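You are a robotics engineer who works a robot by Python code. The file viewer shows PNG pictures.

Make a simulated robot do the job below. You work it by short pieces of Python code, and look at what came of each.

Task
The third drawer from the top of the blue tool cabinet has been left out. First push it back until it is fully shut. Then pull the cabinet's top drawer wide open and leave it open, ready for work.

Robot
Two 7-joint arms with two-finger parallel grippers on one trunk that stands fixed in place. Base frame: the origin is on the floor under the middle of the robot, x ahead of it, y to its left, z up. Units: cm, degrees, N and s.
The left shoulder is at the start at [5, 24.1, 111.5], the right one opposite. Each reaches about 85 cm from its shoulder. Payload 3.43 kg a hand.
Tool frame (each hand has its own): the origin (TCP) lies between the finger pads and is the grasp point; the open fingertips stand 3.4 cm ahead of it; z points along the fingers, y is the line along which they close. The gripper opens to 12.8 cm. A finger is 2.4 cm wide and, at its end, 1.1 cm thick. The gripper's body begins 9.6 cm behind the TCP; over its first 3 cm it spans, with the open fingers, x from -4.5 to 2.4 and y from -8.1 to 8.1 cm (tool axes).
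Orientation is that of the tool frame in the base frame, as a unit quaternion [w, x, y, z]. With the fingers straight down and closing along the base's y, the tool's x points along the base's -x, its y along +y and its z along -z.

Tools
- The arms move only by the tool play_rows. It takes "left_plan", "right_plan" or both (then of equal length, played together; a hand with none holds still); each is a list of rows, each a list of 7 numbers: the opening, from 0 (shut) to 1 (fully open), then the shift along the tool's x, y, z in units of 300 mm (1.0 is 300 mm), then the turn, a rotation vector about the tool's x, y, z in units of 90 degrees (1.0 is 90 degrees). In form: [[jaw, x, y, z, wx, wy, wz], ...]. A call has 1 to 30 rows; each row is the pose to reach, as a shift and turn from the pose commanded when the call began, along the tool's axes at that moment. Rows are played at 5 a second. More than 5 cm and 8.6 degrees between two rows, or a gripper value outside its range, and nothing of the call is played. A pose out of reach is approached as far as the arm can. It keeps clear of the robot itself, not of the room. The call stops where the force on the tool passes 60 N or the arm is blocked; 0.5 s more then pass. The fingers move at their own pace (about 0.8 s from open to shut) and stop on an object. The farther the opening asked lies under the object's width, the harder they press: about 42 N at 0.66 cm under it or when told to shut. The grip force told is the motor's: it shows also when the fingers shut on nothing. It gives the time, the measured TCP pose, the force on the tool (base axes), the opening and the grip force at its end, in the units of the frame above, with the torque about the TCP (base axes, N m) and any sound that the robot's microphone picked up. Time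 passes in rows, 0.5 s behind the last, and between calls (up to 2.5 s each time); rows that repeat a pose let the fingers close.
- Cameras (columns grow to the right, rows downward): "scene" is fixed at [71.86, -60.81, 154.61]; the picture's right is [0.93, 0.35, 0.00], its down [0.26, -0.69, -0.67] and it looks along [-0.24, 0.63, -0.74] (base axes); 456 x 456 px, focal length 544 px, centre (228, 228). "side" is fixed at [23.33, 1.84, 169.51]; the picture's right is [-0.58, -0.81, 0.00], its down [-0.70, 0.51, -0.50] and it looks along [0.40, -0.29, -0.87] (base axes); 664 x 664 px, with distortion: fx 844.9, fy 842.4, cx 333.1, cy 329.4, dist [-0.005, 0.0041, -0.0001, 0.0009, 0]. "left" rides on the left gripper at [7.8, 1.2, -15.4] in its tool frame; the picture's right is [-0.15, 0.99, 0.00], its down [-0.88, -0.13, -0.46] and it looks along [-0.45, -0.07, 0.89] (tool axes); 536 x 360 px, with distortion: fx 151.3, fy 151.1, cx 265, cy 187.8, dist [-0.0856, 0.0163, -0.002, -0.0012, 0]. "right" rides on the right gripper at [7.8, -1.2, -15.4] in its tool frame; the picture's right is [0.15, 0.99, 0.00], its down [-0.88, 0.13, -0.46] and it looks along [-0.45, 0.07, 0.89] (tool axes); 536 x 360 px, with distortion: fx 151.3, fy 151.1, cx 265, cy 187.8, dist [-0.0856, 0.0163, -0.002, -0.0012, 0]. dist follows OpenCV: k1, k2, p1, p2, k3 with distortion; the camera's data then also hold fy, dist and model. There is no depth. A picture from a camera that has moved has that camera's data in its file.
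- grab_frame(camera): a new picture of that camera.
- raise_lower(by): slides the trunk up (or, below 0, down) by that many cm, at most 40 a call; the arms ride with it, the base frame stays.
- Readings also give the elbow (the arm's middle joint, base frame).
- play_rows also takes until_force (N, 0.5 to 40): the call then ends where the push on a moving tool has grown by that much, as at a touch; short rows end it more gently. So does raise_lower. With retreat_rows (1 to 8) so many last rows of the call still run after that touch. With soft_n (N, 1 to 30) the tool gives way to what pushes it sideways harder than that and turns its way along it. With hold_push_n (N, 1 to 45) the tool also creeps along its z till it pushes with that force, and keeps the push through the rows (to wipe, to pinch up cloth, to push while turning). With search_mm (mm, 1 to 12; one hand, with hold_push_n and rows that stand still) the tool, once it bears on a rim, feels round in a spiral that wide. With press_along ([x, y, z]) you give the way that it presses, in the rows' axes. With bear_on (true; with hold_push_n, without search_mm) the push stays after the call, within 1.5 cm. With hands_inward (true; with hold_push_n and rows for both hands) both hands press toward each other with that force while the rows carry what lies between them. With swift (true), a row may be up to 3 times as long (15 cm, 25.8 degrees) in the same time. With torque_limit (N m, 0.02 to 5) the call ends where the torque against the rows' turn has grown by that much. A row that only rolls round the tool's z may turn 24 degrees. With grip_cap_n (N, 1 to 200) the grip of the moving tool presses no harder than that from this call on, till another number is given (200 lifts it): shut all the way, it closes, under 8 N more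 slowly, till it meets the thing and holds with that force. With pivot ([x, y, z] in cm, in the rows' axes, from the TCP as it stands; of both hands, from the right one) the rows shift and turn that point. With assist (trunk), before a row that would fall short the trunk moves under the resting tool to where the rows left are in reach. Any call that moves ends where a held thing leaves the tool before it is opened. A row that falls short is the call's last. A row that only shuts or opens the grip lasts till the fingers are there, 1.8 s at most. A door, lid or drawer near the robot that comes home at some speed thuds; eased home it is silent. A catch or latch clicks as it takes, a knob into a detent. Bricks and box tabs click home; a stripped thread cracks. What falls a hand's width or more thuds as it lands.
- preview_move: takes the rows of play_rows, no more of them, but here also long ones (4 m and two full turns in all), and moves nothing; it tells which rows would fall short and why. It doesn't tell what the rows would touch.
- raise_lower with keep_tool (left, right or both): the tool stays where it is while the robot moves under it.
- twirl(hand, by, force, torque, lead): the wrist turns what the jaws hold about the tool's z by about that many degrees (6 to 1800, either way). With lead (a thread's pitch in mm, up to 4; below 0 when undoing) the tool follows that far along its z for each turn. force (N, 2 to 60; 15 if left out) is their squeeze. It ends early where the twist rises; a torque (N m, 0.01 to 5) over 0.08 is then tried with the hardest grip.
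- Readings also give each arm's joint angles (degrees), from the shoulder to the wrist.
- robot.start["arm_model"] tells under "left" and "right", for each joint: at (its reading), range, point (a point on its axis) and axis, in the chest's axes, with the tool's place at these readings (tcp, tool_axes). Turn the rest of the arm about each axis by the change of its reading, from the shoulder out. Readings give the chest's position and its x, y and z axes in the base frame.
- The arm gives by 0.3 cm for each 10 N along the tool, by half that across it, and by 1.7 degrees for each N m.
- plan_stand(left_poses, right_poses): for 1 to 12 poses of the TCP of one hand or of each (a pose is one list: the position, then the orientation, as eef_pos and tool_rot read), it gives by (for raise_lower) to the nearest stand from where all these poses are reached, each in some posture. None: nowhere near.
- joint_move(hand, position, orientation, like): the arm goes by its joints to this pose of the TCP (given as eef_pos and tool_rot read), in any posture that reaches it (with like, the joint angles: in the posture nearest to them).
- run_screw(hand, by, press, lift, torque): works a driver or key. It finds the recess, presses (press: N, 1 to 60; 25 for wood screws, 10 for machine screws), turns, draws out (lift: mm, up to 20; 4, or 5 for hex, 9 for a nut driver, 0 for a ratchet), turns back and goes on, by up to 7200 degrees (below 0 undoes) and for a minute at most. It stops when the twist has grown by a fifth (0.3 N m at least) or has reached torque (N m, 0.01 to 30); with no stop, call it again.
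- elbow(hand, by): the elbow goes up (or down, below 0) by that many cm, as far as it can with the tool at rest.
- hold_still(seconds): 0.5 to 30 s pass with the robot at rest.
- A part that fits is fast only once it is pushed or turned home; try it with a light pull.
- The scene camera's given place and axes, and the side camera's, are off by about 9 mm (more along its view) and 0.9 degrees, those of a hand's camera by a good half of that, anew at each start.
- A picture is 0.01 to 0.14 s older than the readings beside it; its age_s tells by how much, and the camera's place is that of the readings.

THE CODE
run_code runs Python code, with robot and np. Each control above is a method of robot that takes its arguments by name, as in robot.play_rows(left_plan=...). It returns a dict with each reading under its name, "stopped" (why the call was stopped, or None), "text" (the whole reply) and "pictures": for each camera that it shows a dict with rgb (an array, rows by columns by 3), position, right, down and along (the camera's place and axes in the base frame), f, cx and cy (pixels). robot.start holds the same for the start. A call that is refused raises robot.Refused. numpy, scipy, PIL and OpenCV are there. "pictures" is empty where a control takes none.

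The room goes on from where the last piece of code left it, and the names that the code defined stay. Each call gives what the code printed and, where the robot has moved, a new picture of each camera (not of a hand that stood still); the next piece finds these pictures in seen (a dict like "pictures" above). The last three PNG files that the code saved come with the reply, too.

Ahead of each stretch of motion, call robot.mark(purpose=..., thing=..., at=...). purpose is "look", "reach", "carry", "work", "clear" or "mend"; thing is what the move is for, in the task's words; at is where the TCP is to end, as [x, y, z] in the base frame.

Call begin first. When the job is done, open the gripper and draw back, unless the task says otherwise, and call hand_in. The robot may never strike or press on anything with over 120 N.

Request:
begin()

```text
The code runs in /workdir/runs/start0.
time_s: 0.0
left_eef_pos: [43.95, 2.71, 109.12]
left_tool_rot: [0.0, 0.0, 1.0, 0.0]
left_ft_force: [-0.6, 0.2, 0.9]
left_torque: [-0.01, 0.01, -0.03]
left_finger_gap: 12.78
left_gripper_force: 0.1
left_joint angles: [111.4, 12.9, -79.7, 80.0, -71.1, 107.7, -108.0]
left_elbow: [33.41, 29.37, 123.05]
right_eef_pos: [45.23, -38.85, 114.71]
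right_tool_rot: [0.0, 0.0, 1.0, -0.001]
right_ft_force: [0.9, 0.3, -0.1]
right_torque: [0.04, 0.01, -0.03]
right_finger_gap: 12.8
right_gripper_force: 0.0
right_joint angles: [-25.6, 136.4, 36.2, 75.9, 129.7, -100.2, 14.6]
right_elbow: [16.45, -44.77, 131.61]
trunk travel left (down, up): [-28.6, 11.5]
chest position: [0.02, -0.0, 111.52]
chest axes: [[1.0, -0.0002, 0.0], [0.0002, 1.0, 0.0], [0.0, 0.0, 1.0]]
at 0 s; pictures: scene, right, left, side
```

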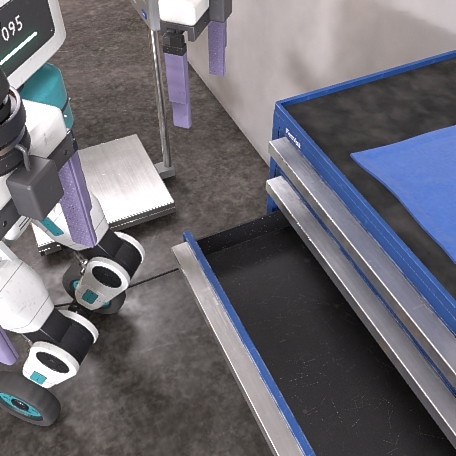

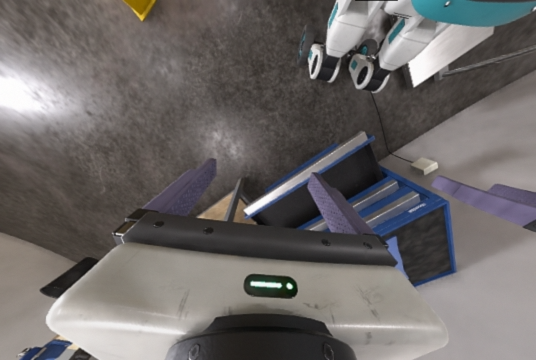

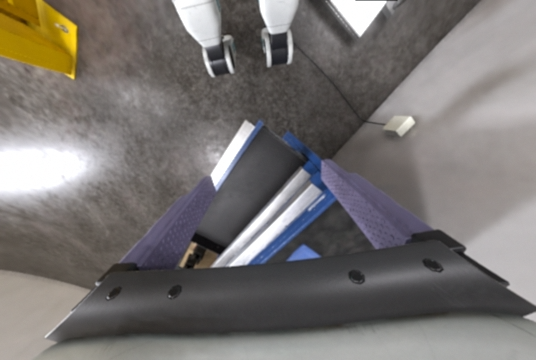

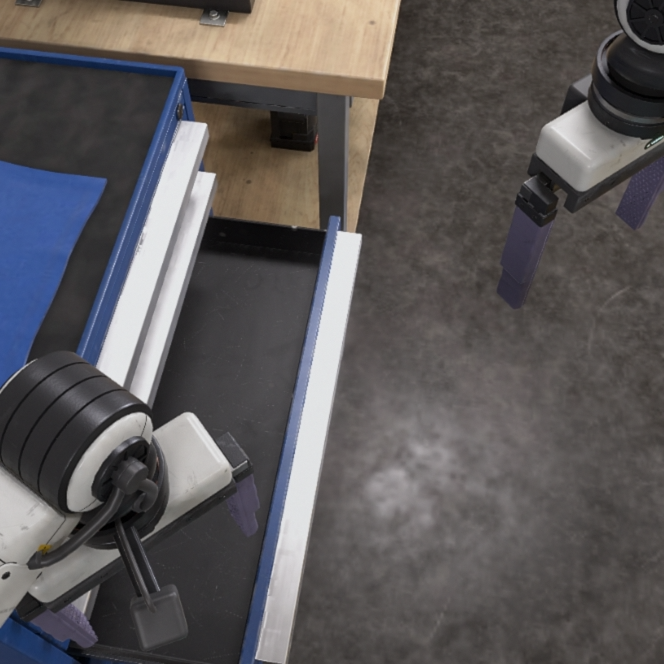

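```python
from PIL import Image
import cv2
S=robot.start
print(S.keys())
for k,p in S['pictures'].items():
    print(k,{a:(b if a!='rgb' else b.shape) for a,b in p.items()})
    Image.fromarray(p['rgb']).save(f's0_{k}.png')
def up(p,name,box=None,s=3):
    im=Image.fromarray(p['rgb'])
    if box: im=im.crop(box)
    im=im.resize((im.width*s,im.height*s),Image.BICUBIC); im.save(name)
up(S['pictures']['scene'],'a.png',s=3)
up(S['pictures']['side'],'b.png',s=2)
up(S['pictures']['right'],'c.png',(200,100,500,320),s=5)
print(S['arm_model'])
```

```text
dict_keys(['stopped', 'text', 'time_s', 'left_eef_pos', 'left_tool_rot', 'left_ft_force', 'left_torque', 'left_finger_gap', 'left_gripper_force', 'left_joint angles', 'left_elbow', 'right_eef_pos', 'right_tool_rot', 'right_ft_force', 'right_torque', 'right_finger_gap', 'right_gripper_force', 'right_joint angles', 'right_elbow', 'trunk travel left (down, up)', 'chest position', 'chest axes', 'pictures', 'arm_model'])
scene {'position': array([ 71.86, -60.81, 154.61]), 'right': array([0.9349, 0.3549, 0.    ]), 'down': array([ 0.2622, -0.6908, -0.6738]), 'along': array([-0.2391,  0.6299, -0.7389]), 'f': 544.4, 'cx': 228.0, 'cy': 228.0, 'age_s': 0.064, 'rgb': (456, 456, 3)}
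right {'position': array([ 37.54, -40.12, 130.04]), 'right': array([-0.1446,  0.9895,  0.001 ]), 'down': array([0.8807, 0.1283, 0.4561]), 'along': array([ 0.4511,  0.0668, -0.89  ]), 'f': 151.3, 'cx': 265.0, 'cy': 187.8, 'fy': 151.1, 'dist': array([-0.0856,  0.0163, -0.002 , -0.0012,  0.    ]), 'model': 'radial', 'age_s': 0.038, 'rgb': (360, 536, 3)}
left {'position': array([ 36.09,   4.05, 124.65]), 'right': array([ 0.145 ,  0.9895, -0.0015]), 'down': array([ 0.8815, -0.1285,  0.4544]), 'along': array([ 0.4494, -0.0673, -0.8908]), 'f': 151.3, 'cx': 265.0, 'cy': 187.8, 'fy': 151.1, 'dist': array([-0.0856,  0.0163, -0.002 , -0.0012,  0.    ]), 'model': 'radial', 'age_s': 0.026, 'rgb': (360, 536, 3)}
side {'position': array([ 23.33,   1.84, 169.51]), 'right': array([-0.584 , -0.8117,  0.    ]), 'down': array([-0.7037,  0.5063, -0.4985]), 'along': array([ 0.4047, -0.2911, -0.8669]), 'f': 844.9, 'cx': 333.1, 'cy': 329.4, 'fy': 842.4, 'dist': array([-0.005 ,  0.0041, -0.0001,  0.0009,  0.    ]), 'model': 'radial', 'age_s': 0.068, 'rgb': (664, 664, 3)}
{'left': {'at': [111.43, 12.88, -79.69, 80.0, -71.13, 107.74, -107.96], 'range': [[-66.0, 170.0], [-23.0, 147.0], [-147.0, 147.0], [2.0, 144.0], [-164.0, 164.0], [-115.0, 115.0], [-172.0, 172.0]], 'point': [[5.0, 17.67, 0.0], [5.0, 24.11, 0.0], [13.44, 26.19, 3.31], [33.41, 29.11, 11.54], [37.97, 21.19, 15.08], [43.97, 2.71, 21.3], [43.97, 2.71, 15.8]], 'axis': [[0.0, -1.0, 0.0], [-0.3654, 0.0, 0.9308], [-0.9074, -0.223, -0.3562], [0.3967, -0.1745, -0.9012], [-0.2942, 0.9058, -0.3049], [0.9511, 0.3089, -0.0001], [0.0, 0.0002, 1.0]], 'slides': [False, False, False, False, False, False, False], 'tcp': [43.97, 2.7, -2.3], 'tool_axes': [[-1.0, -0.0005, 0.0], [-0.0005, 1.0, -0.0002], [0.0, -0.0002, -1.0]]}, 'right': {'at': [-25.62, 136.37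, 36.23, 75.92, 129.68, -100.19, 14.56], 'range': [[-66.0, 170.0], [-23.0, 147.0], [-147.0, 147.0], [2.0, 144.0], [-164.0, 164.0], [-115.0, 115.0], [-172.0, 172.0]], 'point': [[5.0, -17.68, 0.0], [5.0, -24.12, 0.0], [7.91, -30.53, 6.07], [16.51, -44.65, 20.27], [25.82, -43.82, 23.23], [45.26, -38.78, 26.84], [45.26, -38.78, 21.34]], 'axis': [[0.0, -1.0, 0.0], [-0.9017, 0.0, 0.4324], [0.313, -0.6899, 0.6527], [-0.2922, 0.5839, 0.7574], [0.9527, 0.2471, 0.1771], [0.251, -0.968, 0.0001], [0.0001, 0.0, -1.0]], 'slides': [False, False, False, False, False, False, False], 'tcp': [45.26, -38.78, 3.24], 'tool_axes': [[-1.0, 0.0003, -0.0001], [0.0003, 1.0, 0.0], [0.0001, 0.0, -1.0]]}}
at 0 s; pictures: a.png, b.png, c.png
```

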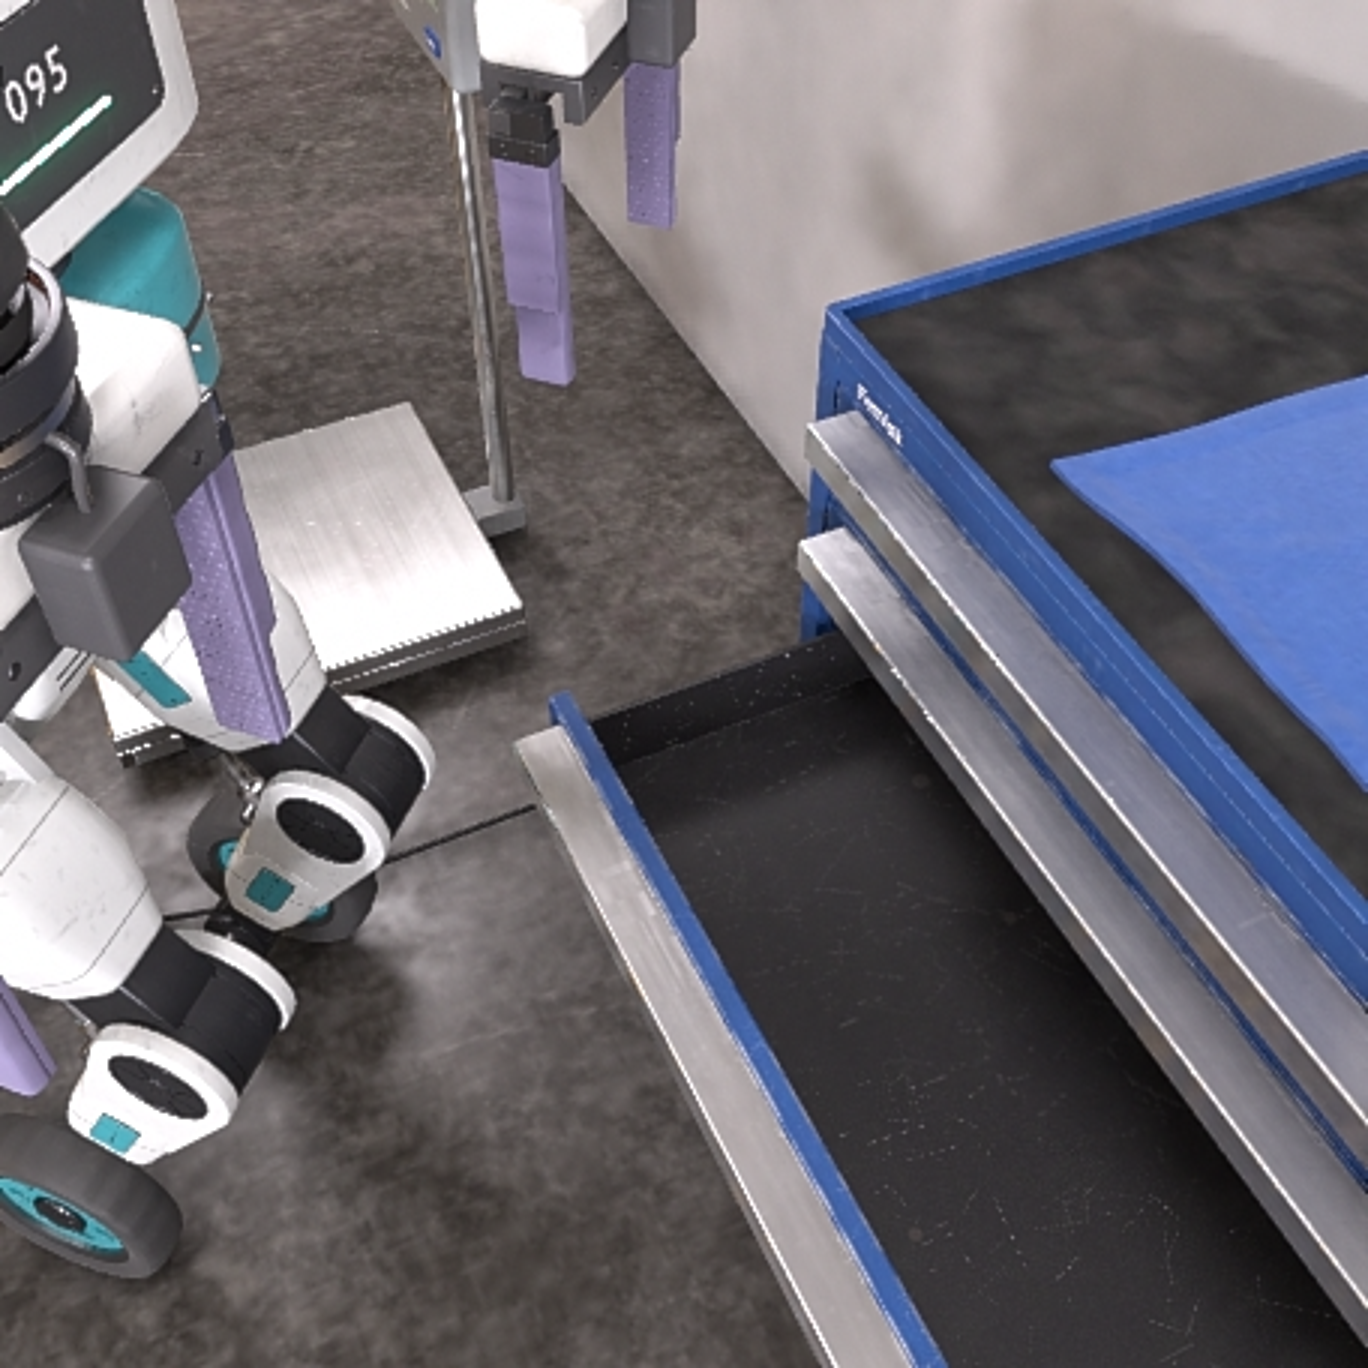

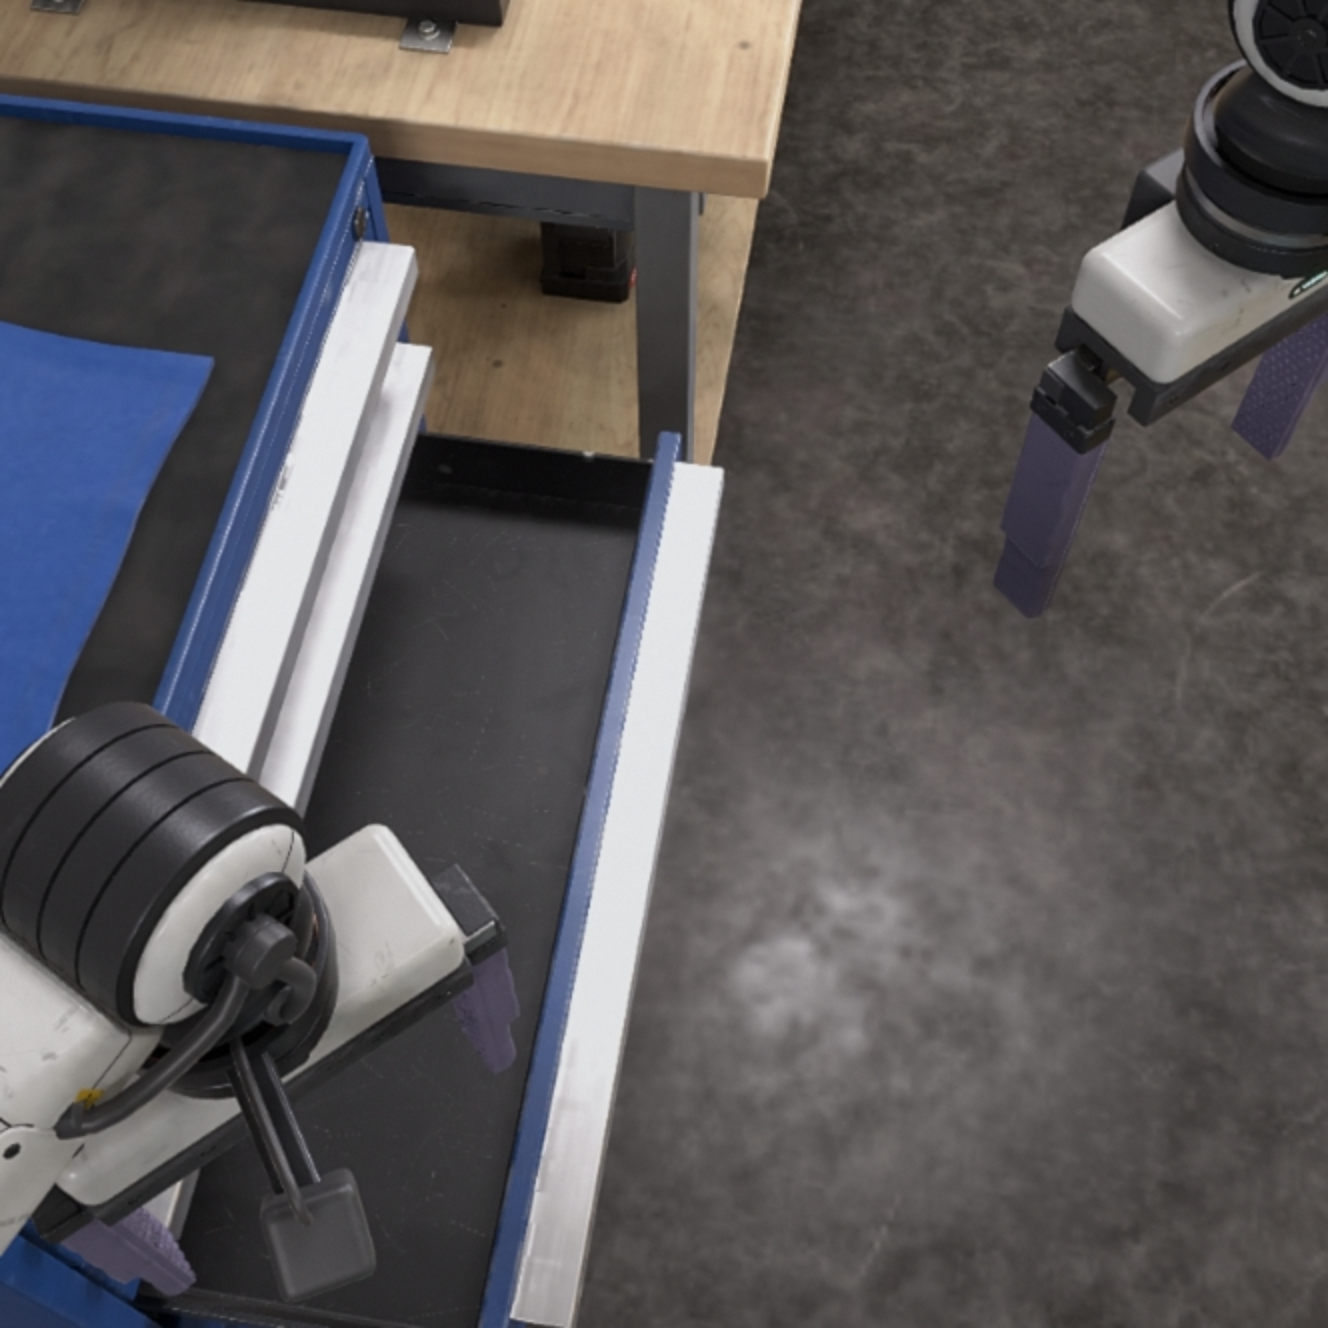

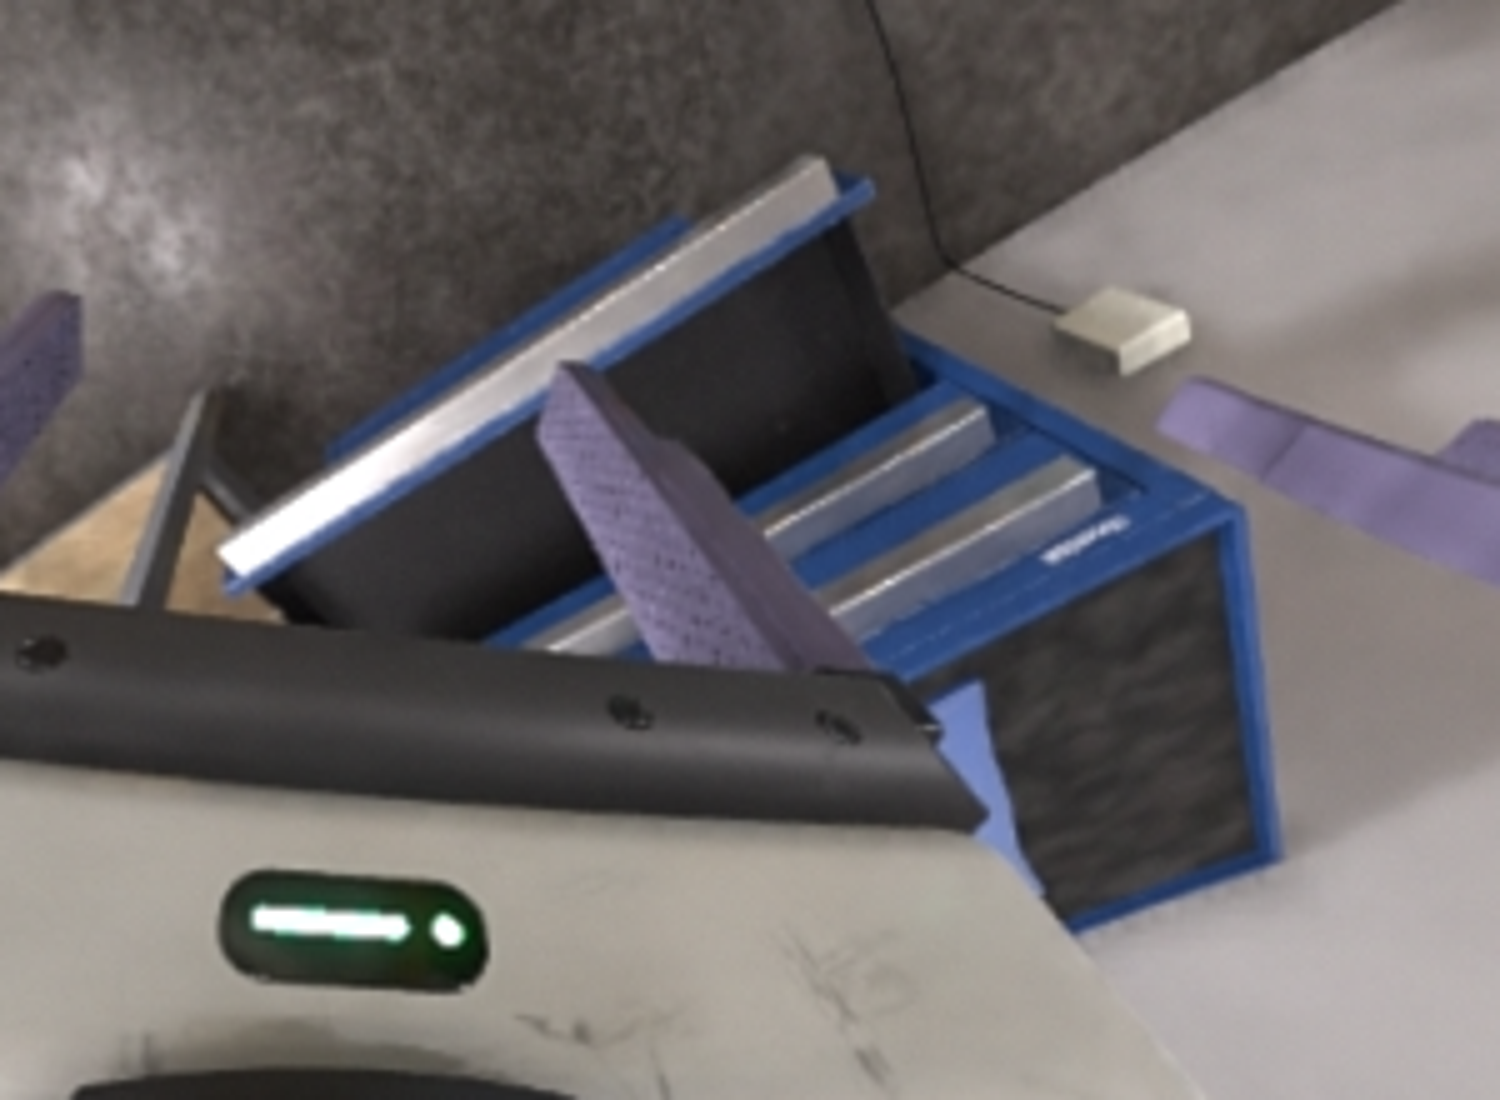

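```python
from PIL import ImageDraw
P0=S['pictures']
def crop(p,box,s=8,grid=10):
    im=Image.fromarray(p['rgb']).crop(box)
    im=im.resize((im.width*s,im.height*s),Image.BICUBIC)
    d=ImageDraw.Draw(im)
    for x in range((box[0]//grid+1)*grid,box[2],grid):
        X=(x-box[0]+0.5)*s
        d.line([(X,0),(X,8)],fill=(255,255,0)); d.text((X+2,8),str(x),fill=(255,255,0))
    for y in range((box[1]//grid+1)*grid,box[3],grid):
        Y=(y-box[1]+0.5)*s
        d.line([(0,Y),(8,Y)],fill=(255,255,0)); d.text((10,Y-4),str(y),fill=(255,255,0))
    return im
crop(P0['scene'],(160,85,320,275),7).save('a.png')
crop(P0['side'],(160,50,380,260),6).save('b.png')
crop(P0['left'],(190,105,350,275),7).save('c.png')
```

```text
at 0 s; pictures: a.png, b.png, c.png
```

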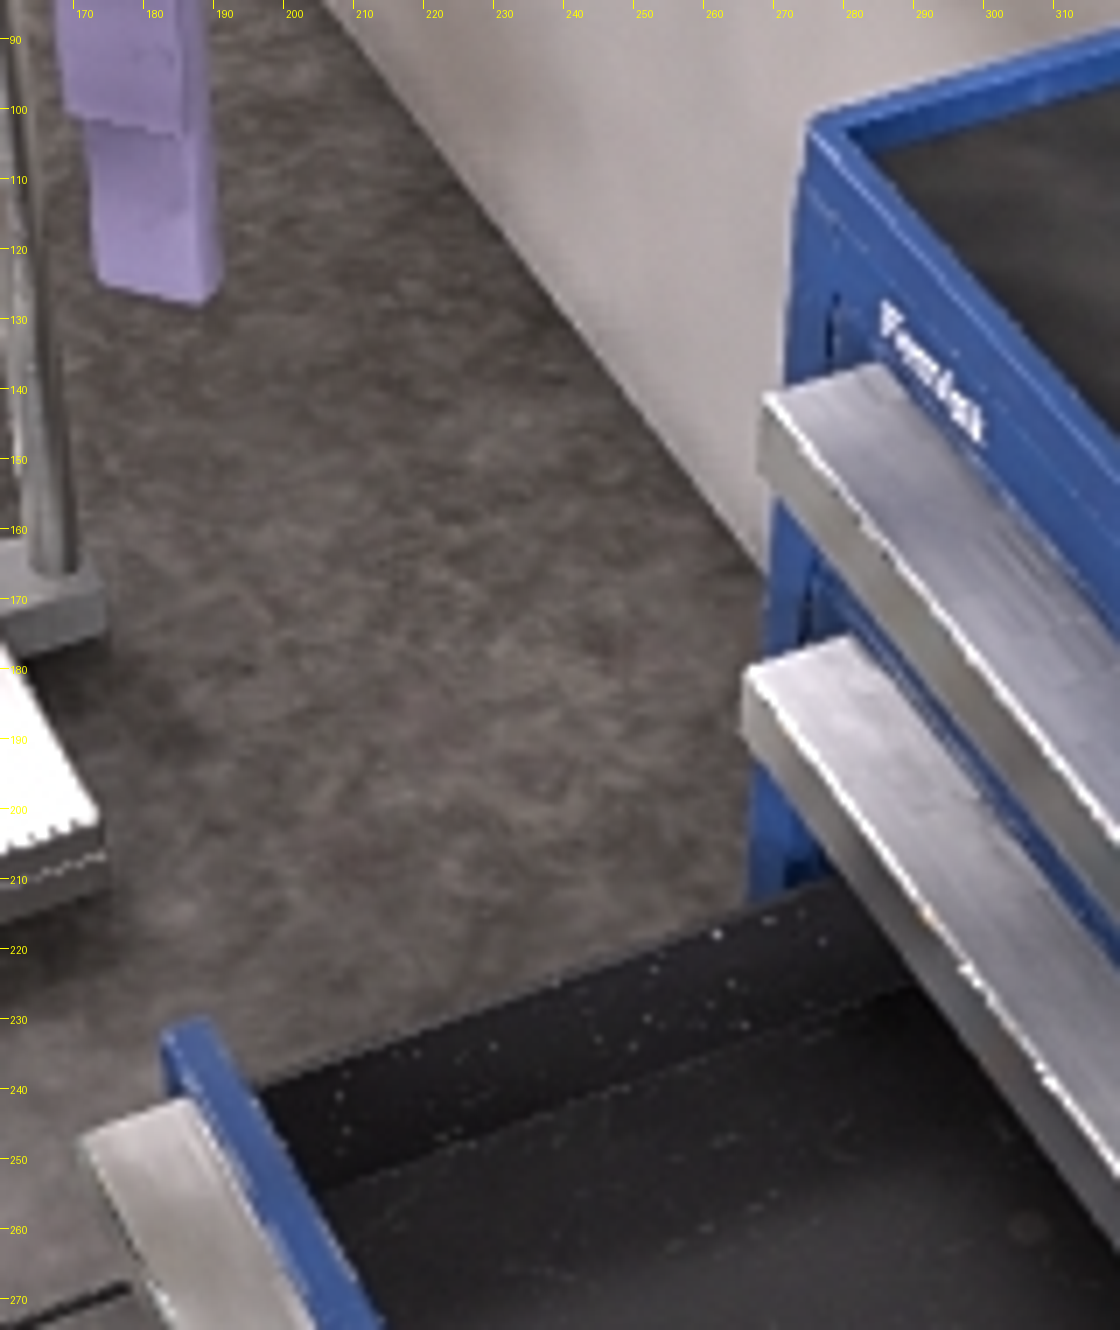

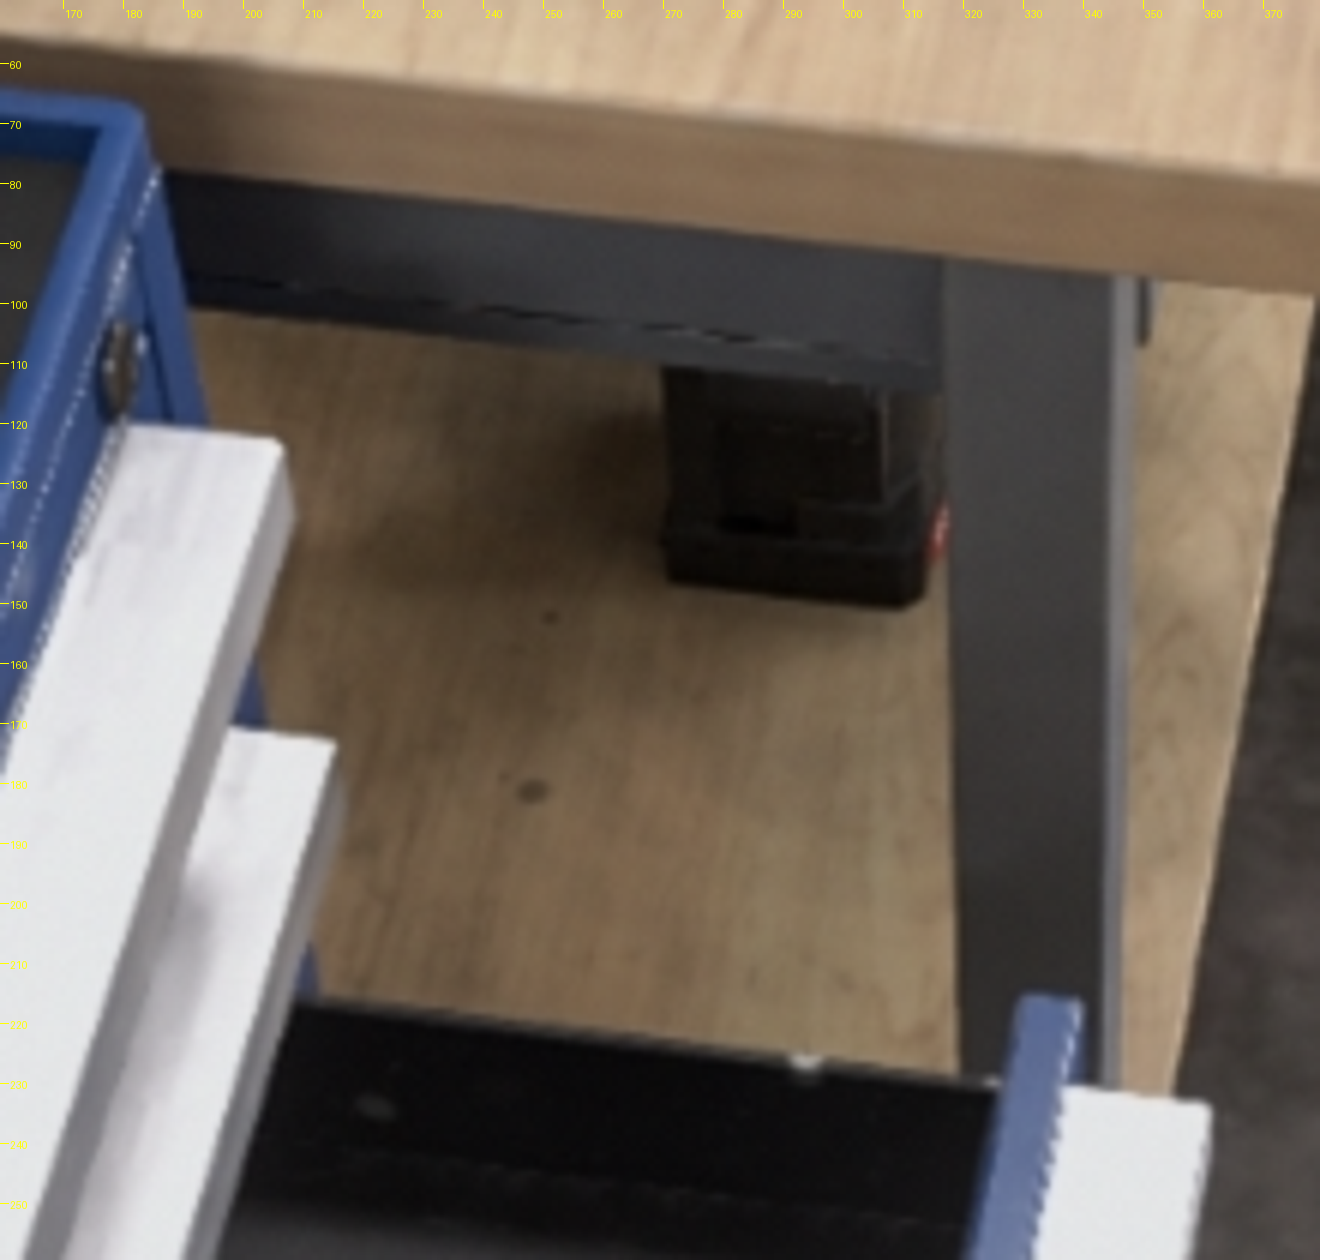

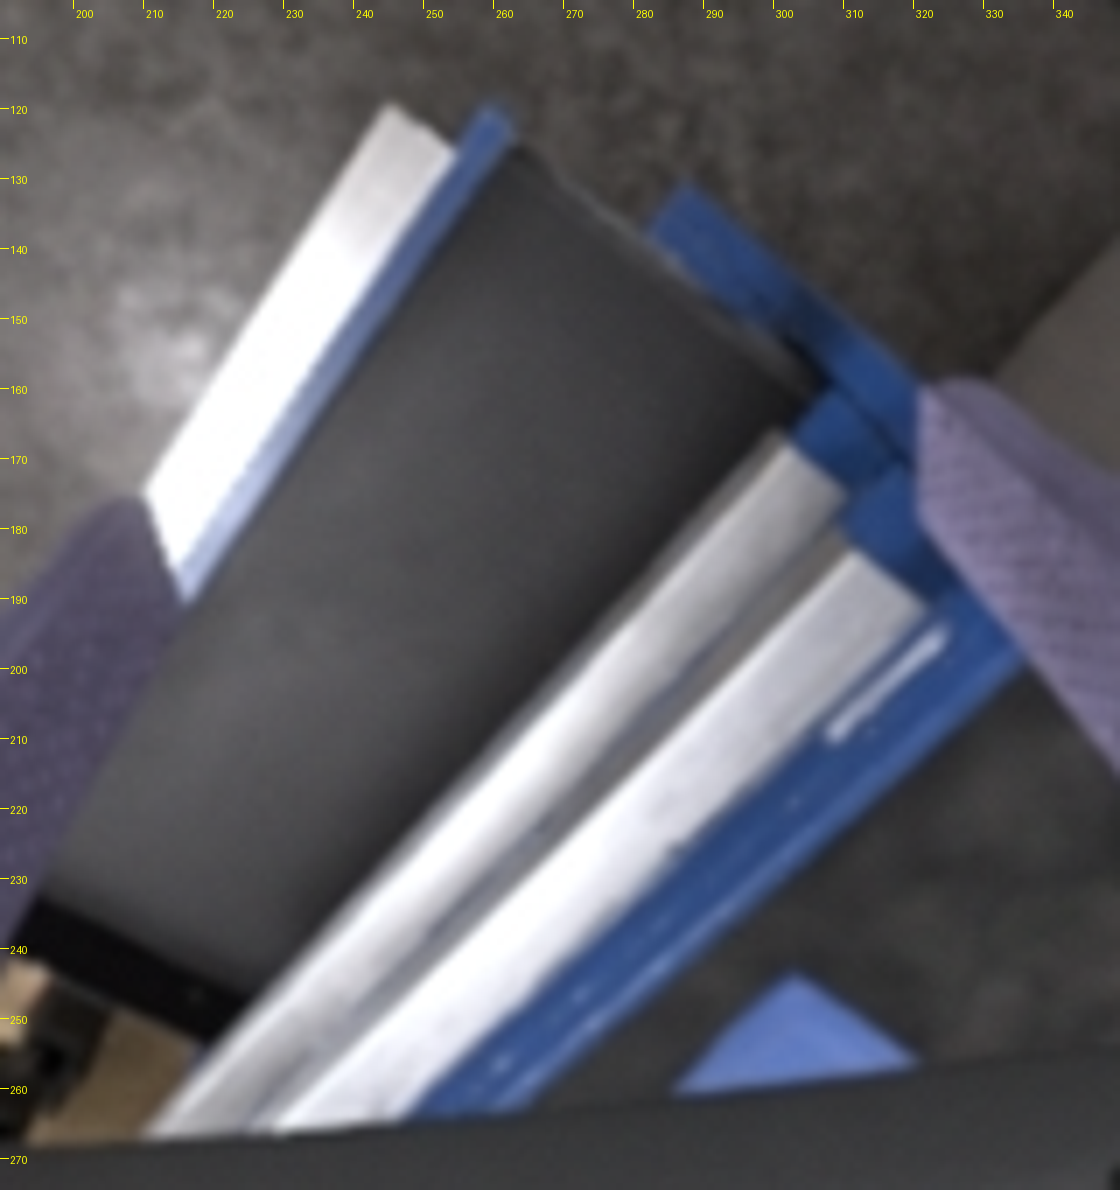

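```python
def Kof(p): return np.array([[p['f'],0,p['cx']],[0,p.get('fy',p['f']),p['cy']],[0,0,1.]])
def Rof(p): return np.array([p['right'],p['down'],p['along']]).T
def und(p,uv):
    d=np.array(p.get('dist',np.zeros(5)),float)
    q=cv2.undistortPointsIter(np.array([[uv]],float),Kof(p),d,None,None,(3,100,1e-9))[0,0]
    return np.array([q[0],q[1],1.])
def ray(p,uv):
    r=Rof(p)@und(p,uv); return np.array(p['position'],float), r/np.linalg.norm(r)
def proj(p,X):
    c=(np.atleast_2d(X)-p['position'])@Rof(p)
    d=np.array(p.get('dist',np.zeros(5)),float)
    return cv2.projectPoints(c.reshape(-1,1,3).astype(float),np.zeros(3),np.zeros(3),Kof(p),d)[0].reshape(-1,2)
def tri(obs):
    A=np.zeros((3,3));b=np.zeros(3)
    for p,uv in obs:
        o,r=ray(p,uv); M=np.eye(3)-np.outer(r,r); A+=M;b+=M@o
    X=np.linalg.solve(A,b)
    return X.round(2),[ (proj(p,X)[0]-uv).round(1) for p,uv in obs]
def atz(p,uv,z):
    o,r=ray(p,uv); return o+r*(z-o[2])/r[2]
sc,sd,L,R=P0['scene'],P0['side'],P0['left'],P0['right']
def rc(x,y): return (200+x/5-0.5,100+y/5-0.5)
print('h3 left outer',tri([(sc,(170.5,247.3)),(L,(245,119)),(R,rc(822,158)),(sd,(286,663))]))
print('h3 left inner',tri([(sc,(186.5,241.3)),(L,(255,126.5)),(R,rc(838,195)),(sd,(255.5,659))]))
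print('h3 right outer',tri([(sd,(361,233.5)),(R,rc(217,552))]))
print('h1 left outer',tri([(sc,(268.5,141)),(L,(311.5,183)),(R,rc(1095,470))]))
print('h1 left inner',tri([(sc,(285.3,136.3)),(L,(322,191.5)),(R,rc(1102,505))]))
print('h2 left outer',tri([(sc,(266,180.3)),(L,(302,168)),(R,rc(985,407))]))
print('h2 left inner',tri([(sc,(281,175)),(L,(310.5,175)),(R,rc(997,440))]))
print('top corner',tri([(sc,(275.3,101.5)),(R,rc(1245,508))]))
print('cloth corner',tri([(sc,(350.5,153.5)),(R,rc(980,680)),(L,(303,243.3))]))
crop(P0['right'],(340,120,460,240),10).save('a.png')
crop(P0['side'],(220,600,320,664),10).save('b.png')
crop(P0['right'],(220,160,330,240),10).save('c.png')
```

```text
h3 left outer (array([37.5 , -2.34, 74.23]), [array([-1.8,  5.5]), array([0.4, 1.3]), array([ 3.8, -0.3]), array([ 1.2, -0.8])])
h3 left inner (array([39.85,  0.18, 74.11]), [array([-1.2,  5.9]), array([-0.2,  0.4]), array([3.8, 0. ]), array([-0.2, -1.1])])
h3 right outer (array([ 80.66, -44.29,  70.45]), [array([-0.6, -2.5]), array([ 0.3, -0.7])])
h1 left outer (array([51.95, 12.27, 92.96]), [array([0.9, 7. ]), array([-1.3, -1.6]), array([5.7, 1.9])])
h1 left inner (array([54.39, 14.67, 92.98]), [array([1.2, 6.7]), array([-1.8, -2.2]), array([5.8, 2.3])])
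h2 left outer (array([51.84, 12.2 , 83.47]), [array([-0.1,  6.9]), array([-0.8, -0.6]), array([4.6, 1.3])])
h2 left inner (array([54.17, 14.5 , 83.71]), [array([0.3, 6.5]), array([-1. , -0.9]), array([4.5, 1.4])])
top corner (array([51.06, 17.51, 97.5 ]), [array([-0.2,  7.6]), array([6.6, 1.5])])
cloth corner (array([66.5 ,  9.02, 97.07]), [array([0.1, 7.1]), array([5. , 3.1]), array([-1.3, -2.2])])
at 0 s; pictures: a.png, b.png, c.png
```

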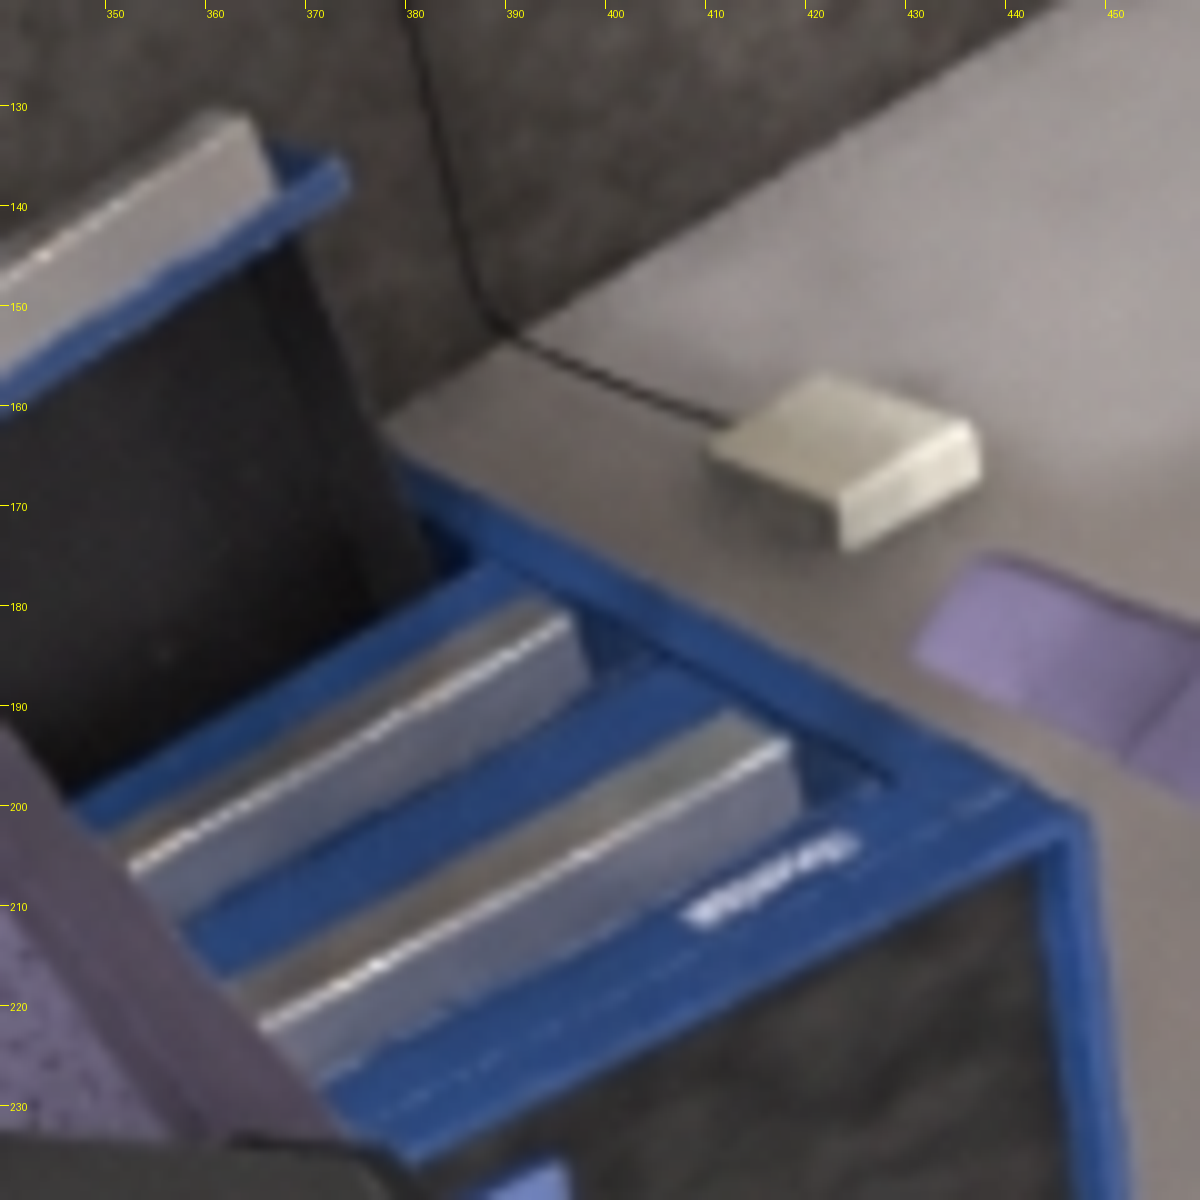

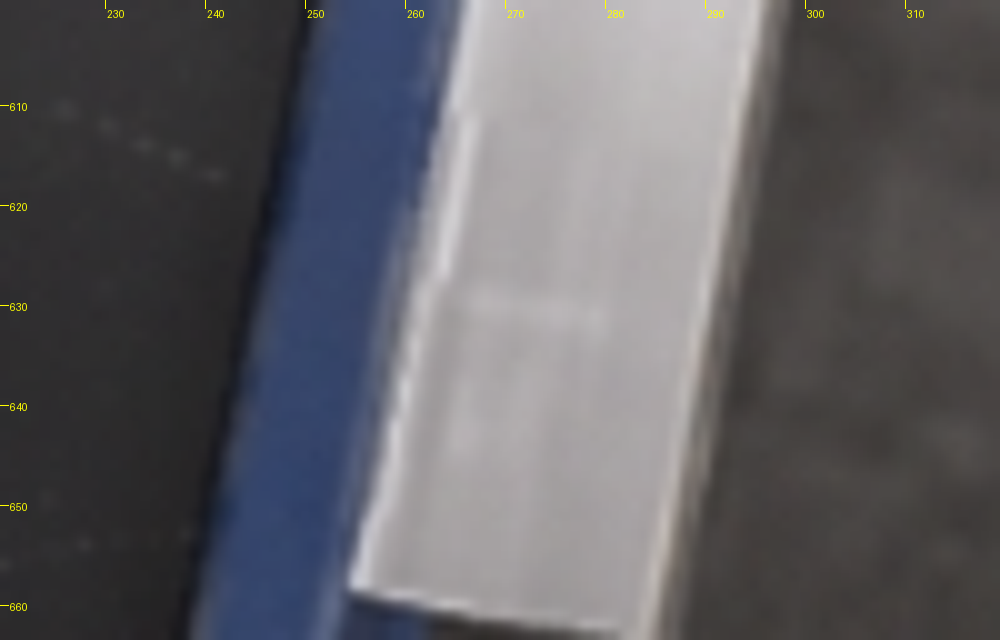

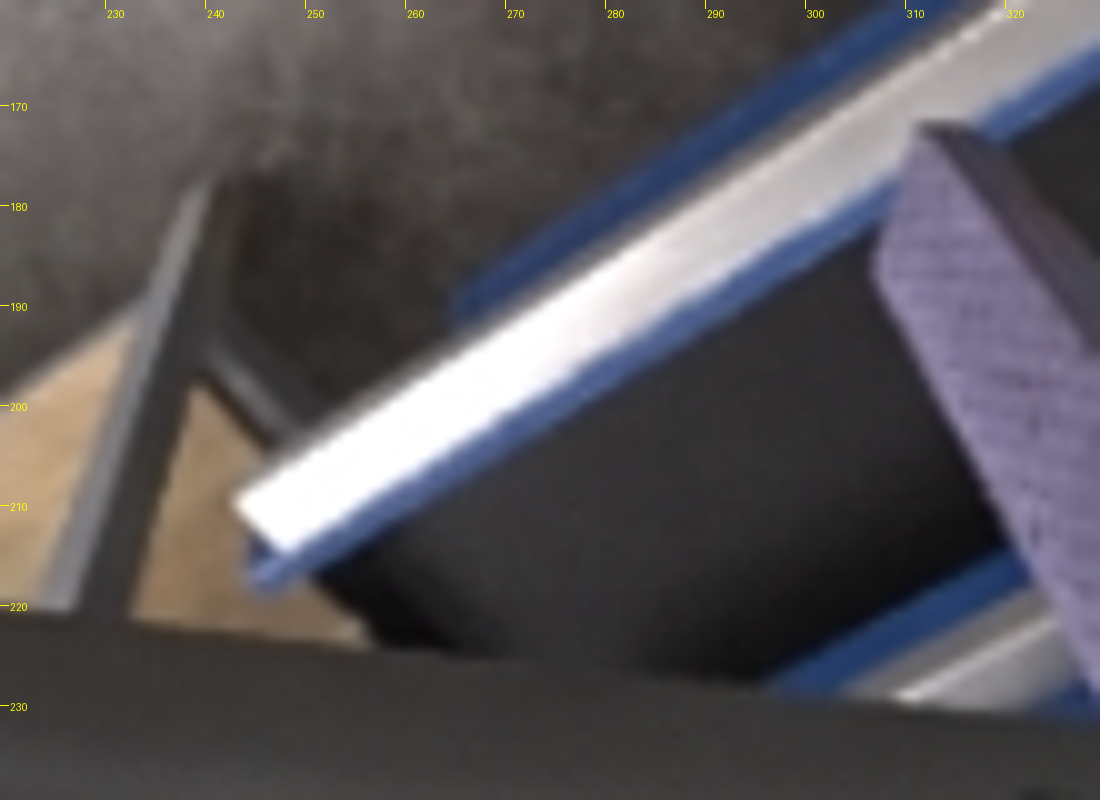

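```python
def tips(tcp,gap=12.8):
    out=[]
    for sy in(-1,1):
        for sx in(-1,1):
            for t in (0,1.1):
                out.append(np.array(tcp)+[sx*1.2,sy*(gap/2+t),-3.4])
    return np.array(out)
TL=tips(S['left_eef_pos']);TR=tips(S['right_eef_pos'])
def cropm(p,box,pts,s=8):
    im=crop(p,box,s); d=ImageDraw.Draw(im)
    for i,(x,y) in enumerate(proj(p,pts)):
        X=(x-box[0]+.5)*s;Y=(y-box[1]+.5)*s
        d.ellipse([X-2,Y-2,X+2,Y+2],fill=(255,0,0)); d.text((X+3,Y),str(i),fill=(0,255,0))
    return im
def cat(ims):
    W=sum(i.width for i in ims);H=max(i.height for i in ims)
    o=Image.new('RGB',(W,H));x=0
    for i in ims:o.paste(i,(x,0));x+=i.width
    return o
cat([cropm(sc,(160,50,240,145),TL),cropm(sc,(55,200,115,265),TR),cropm(sc,(0,330,40,380),TR)]).save('a.png')
cat([cropm(sd,(485,265,545,320),TR),cropm(sd,(605,190,660,245),TR),cropm(sd,(220,490,275,550),TL)]).save('b.png')
cat([cropm(R,(190,145,340,205),TR,5),cropm(R,(420,165,536,225),TL,5)]).save('c.png')
```

```text
at 0 s; pictures: a.png, b.png, c.png
```

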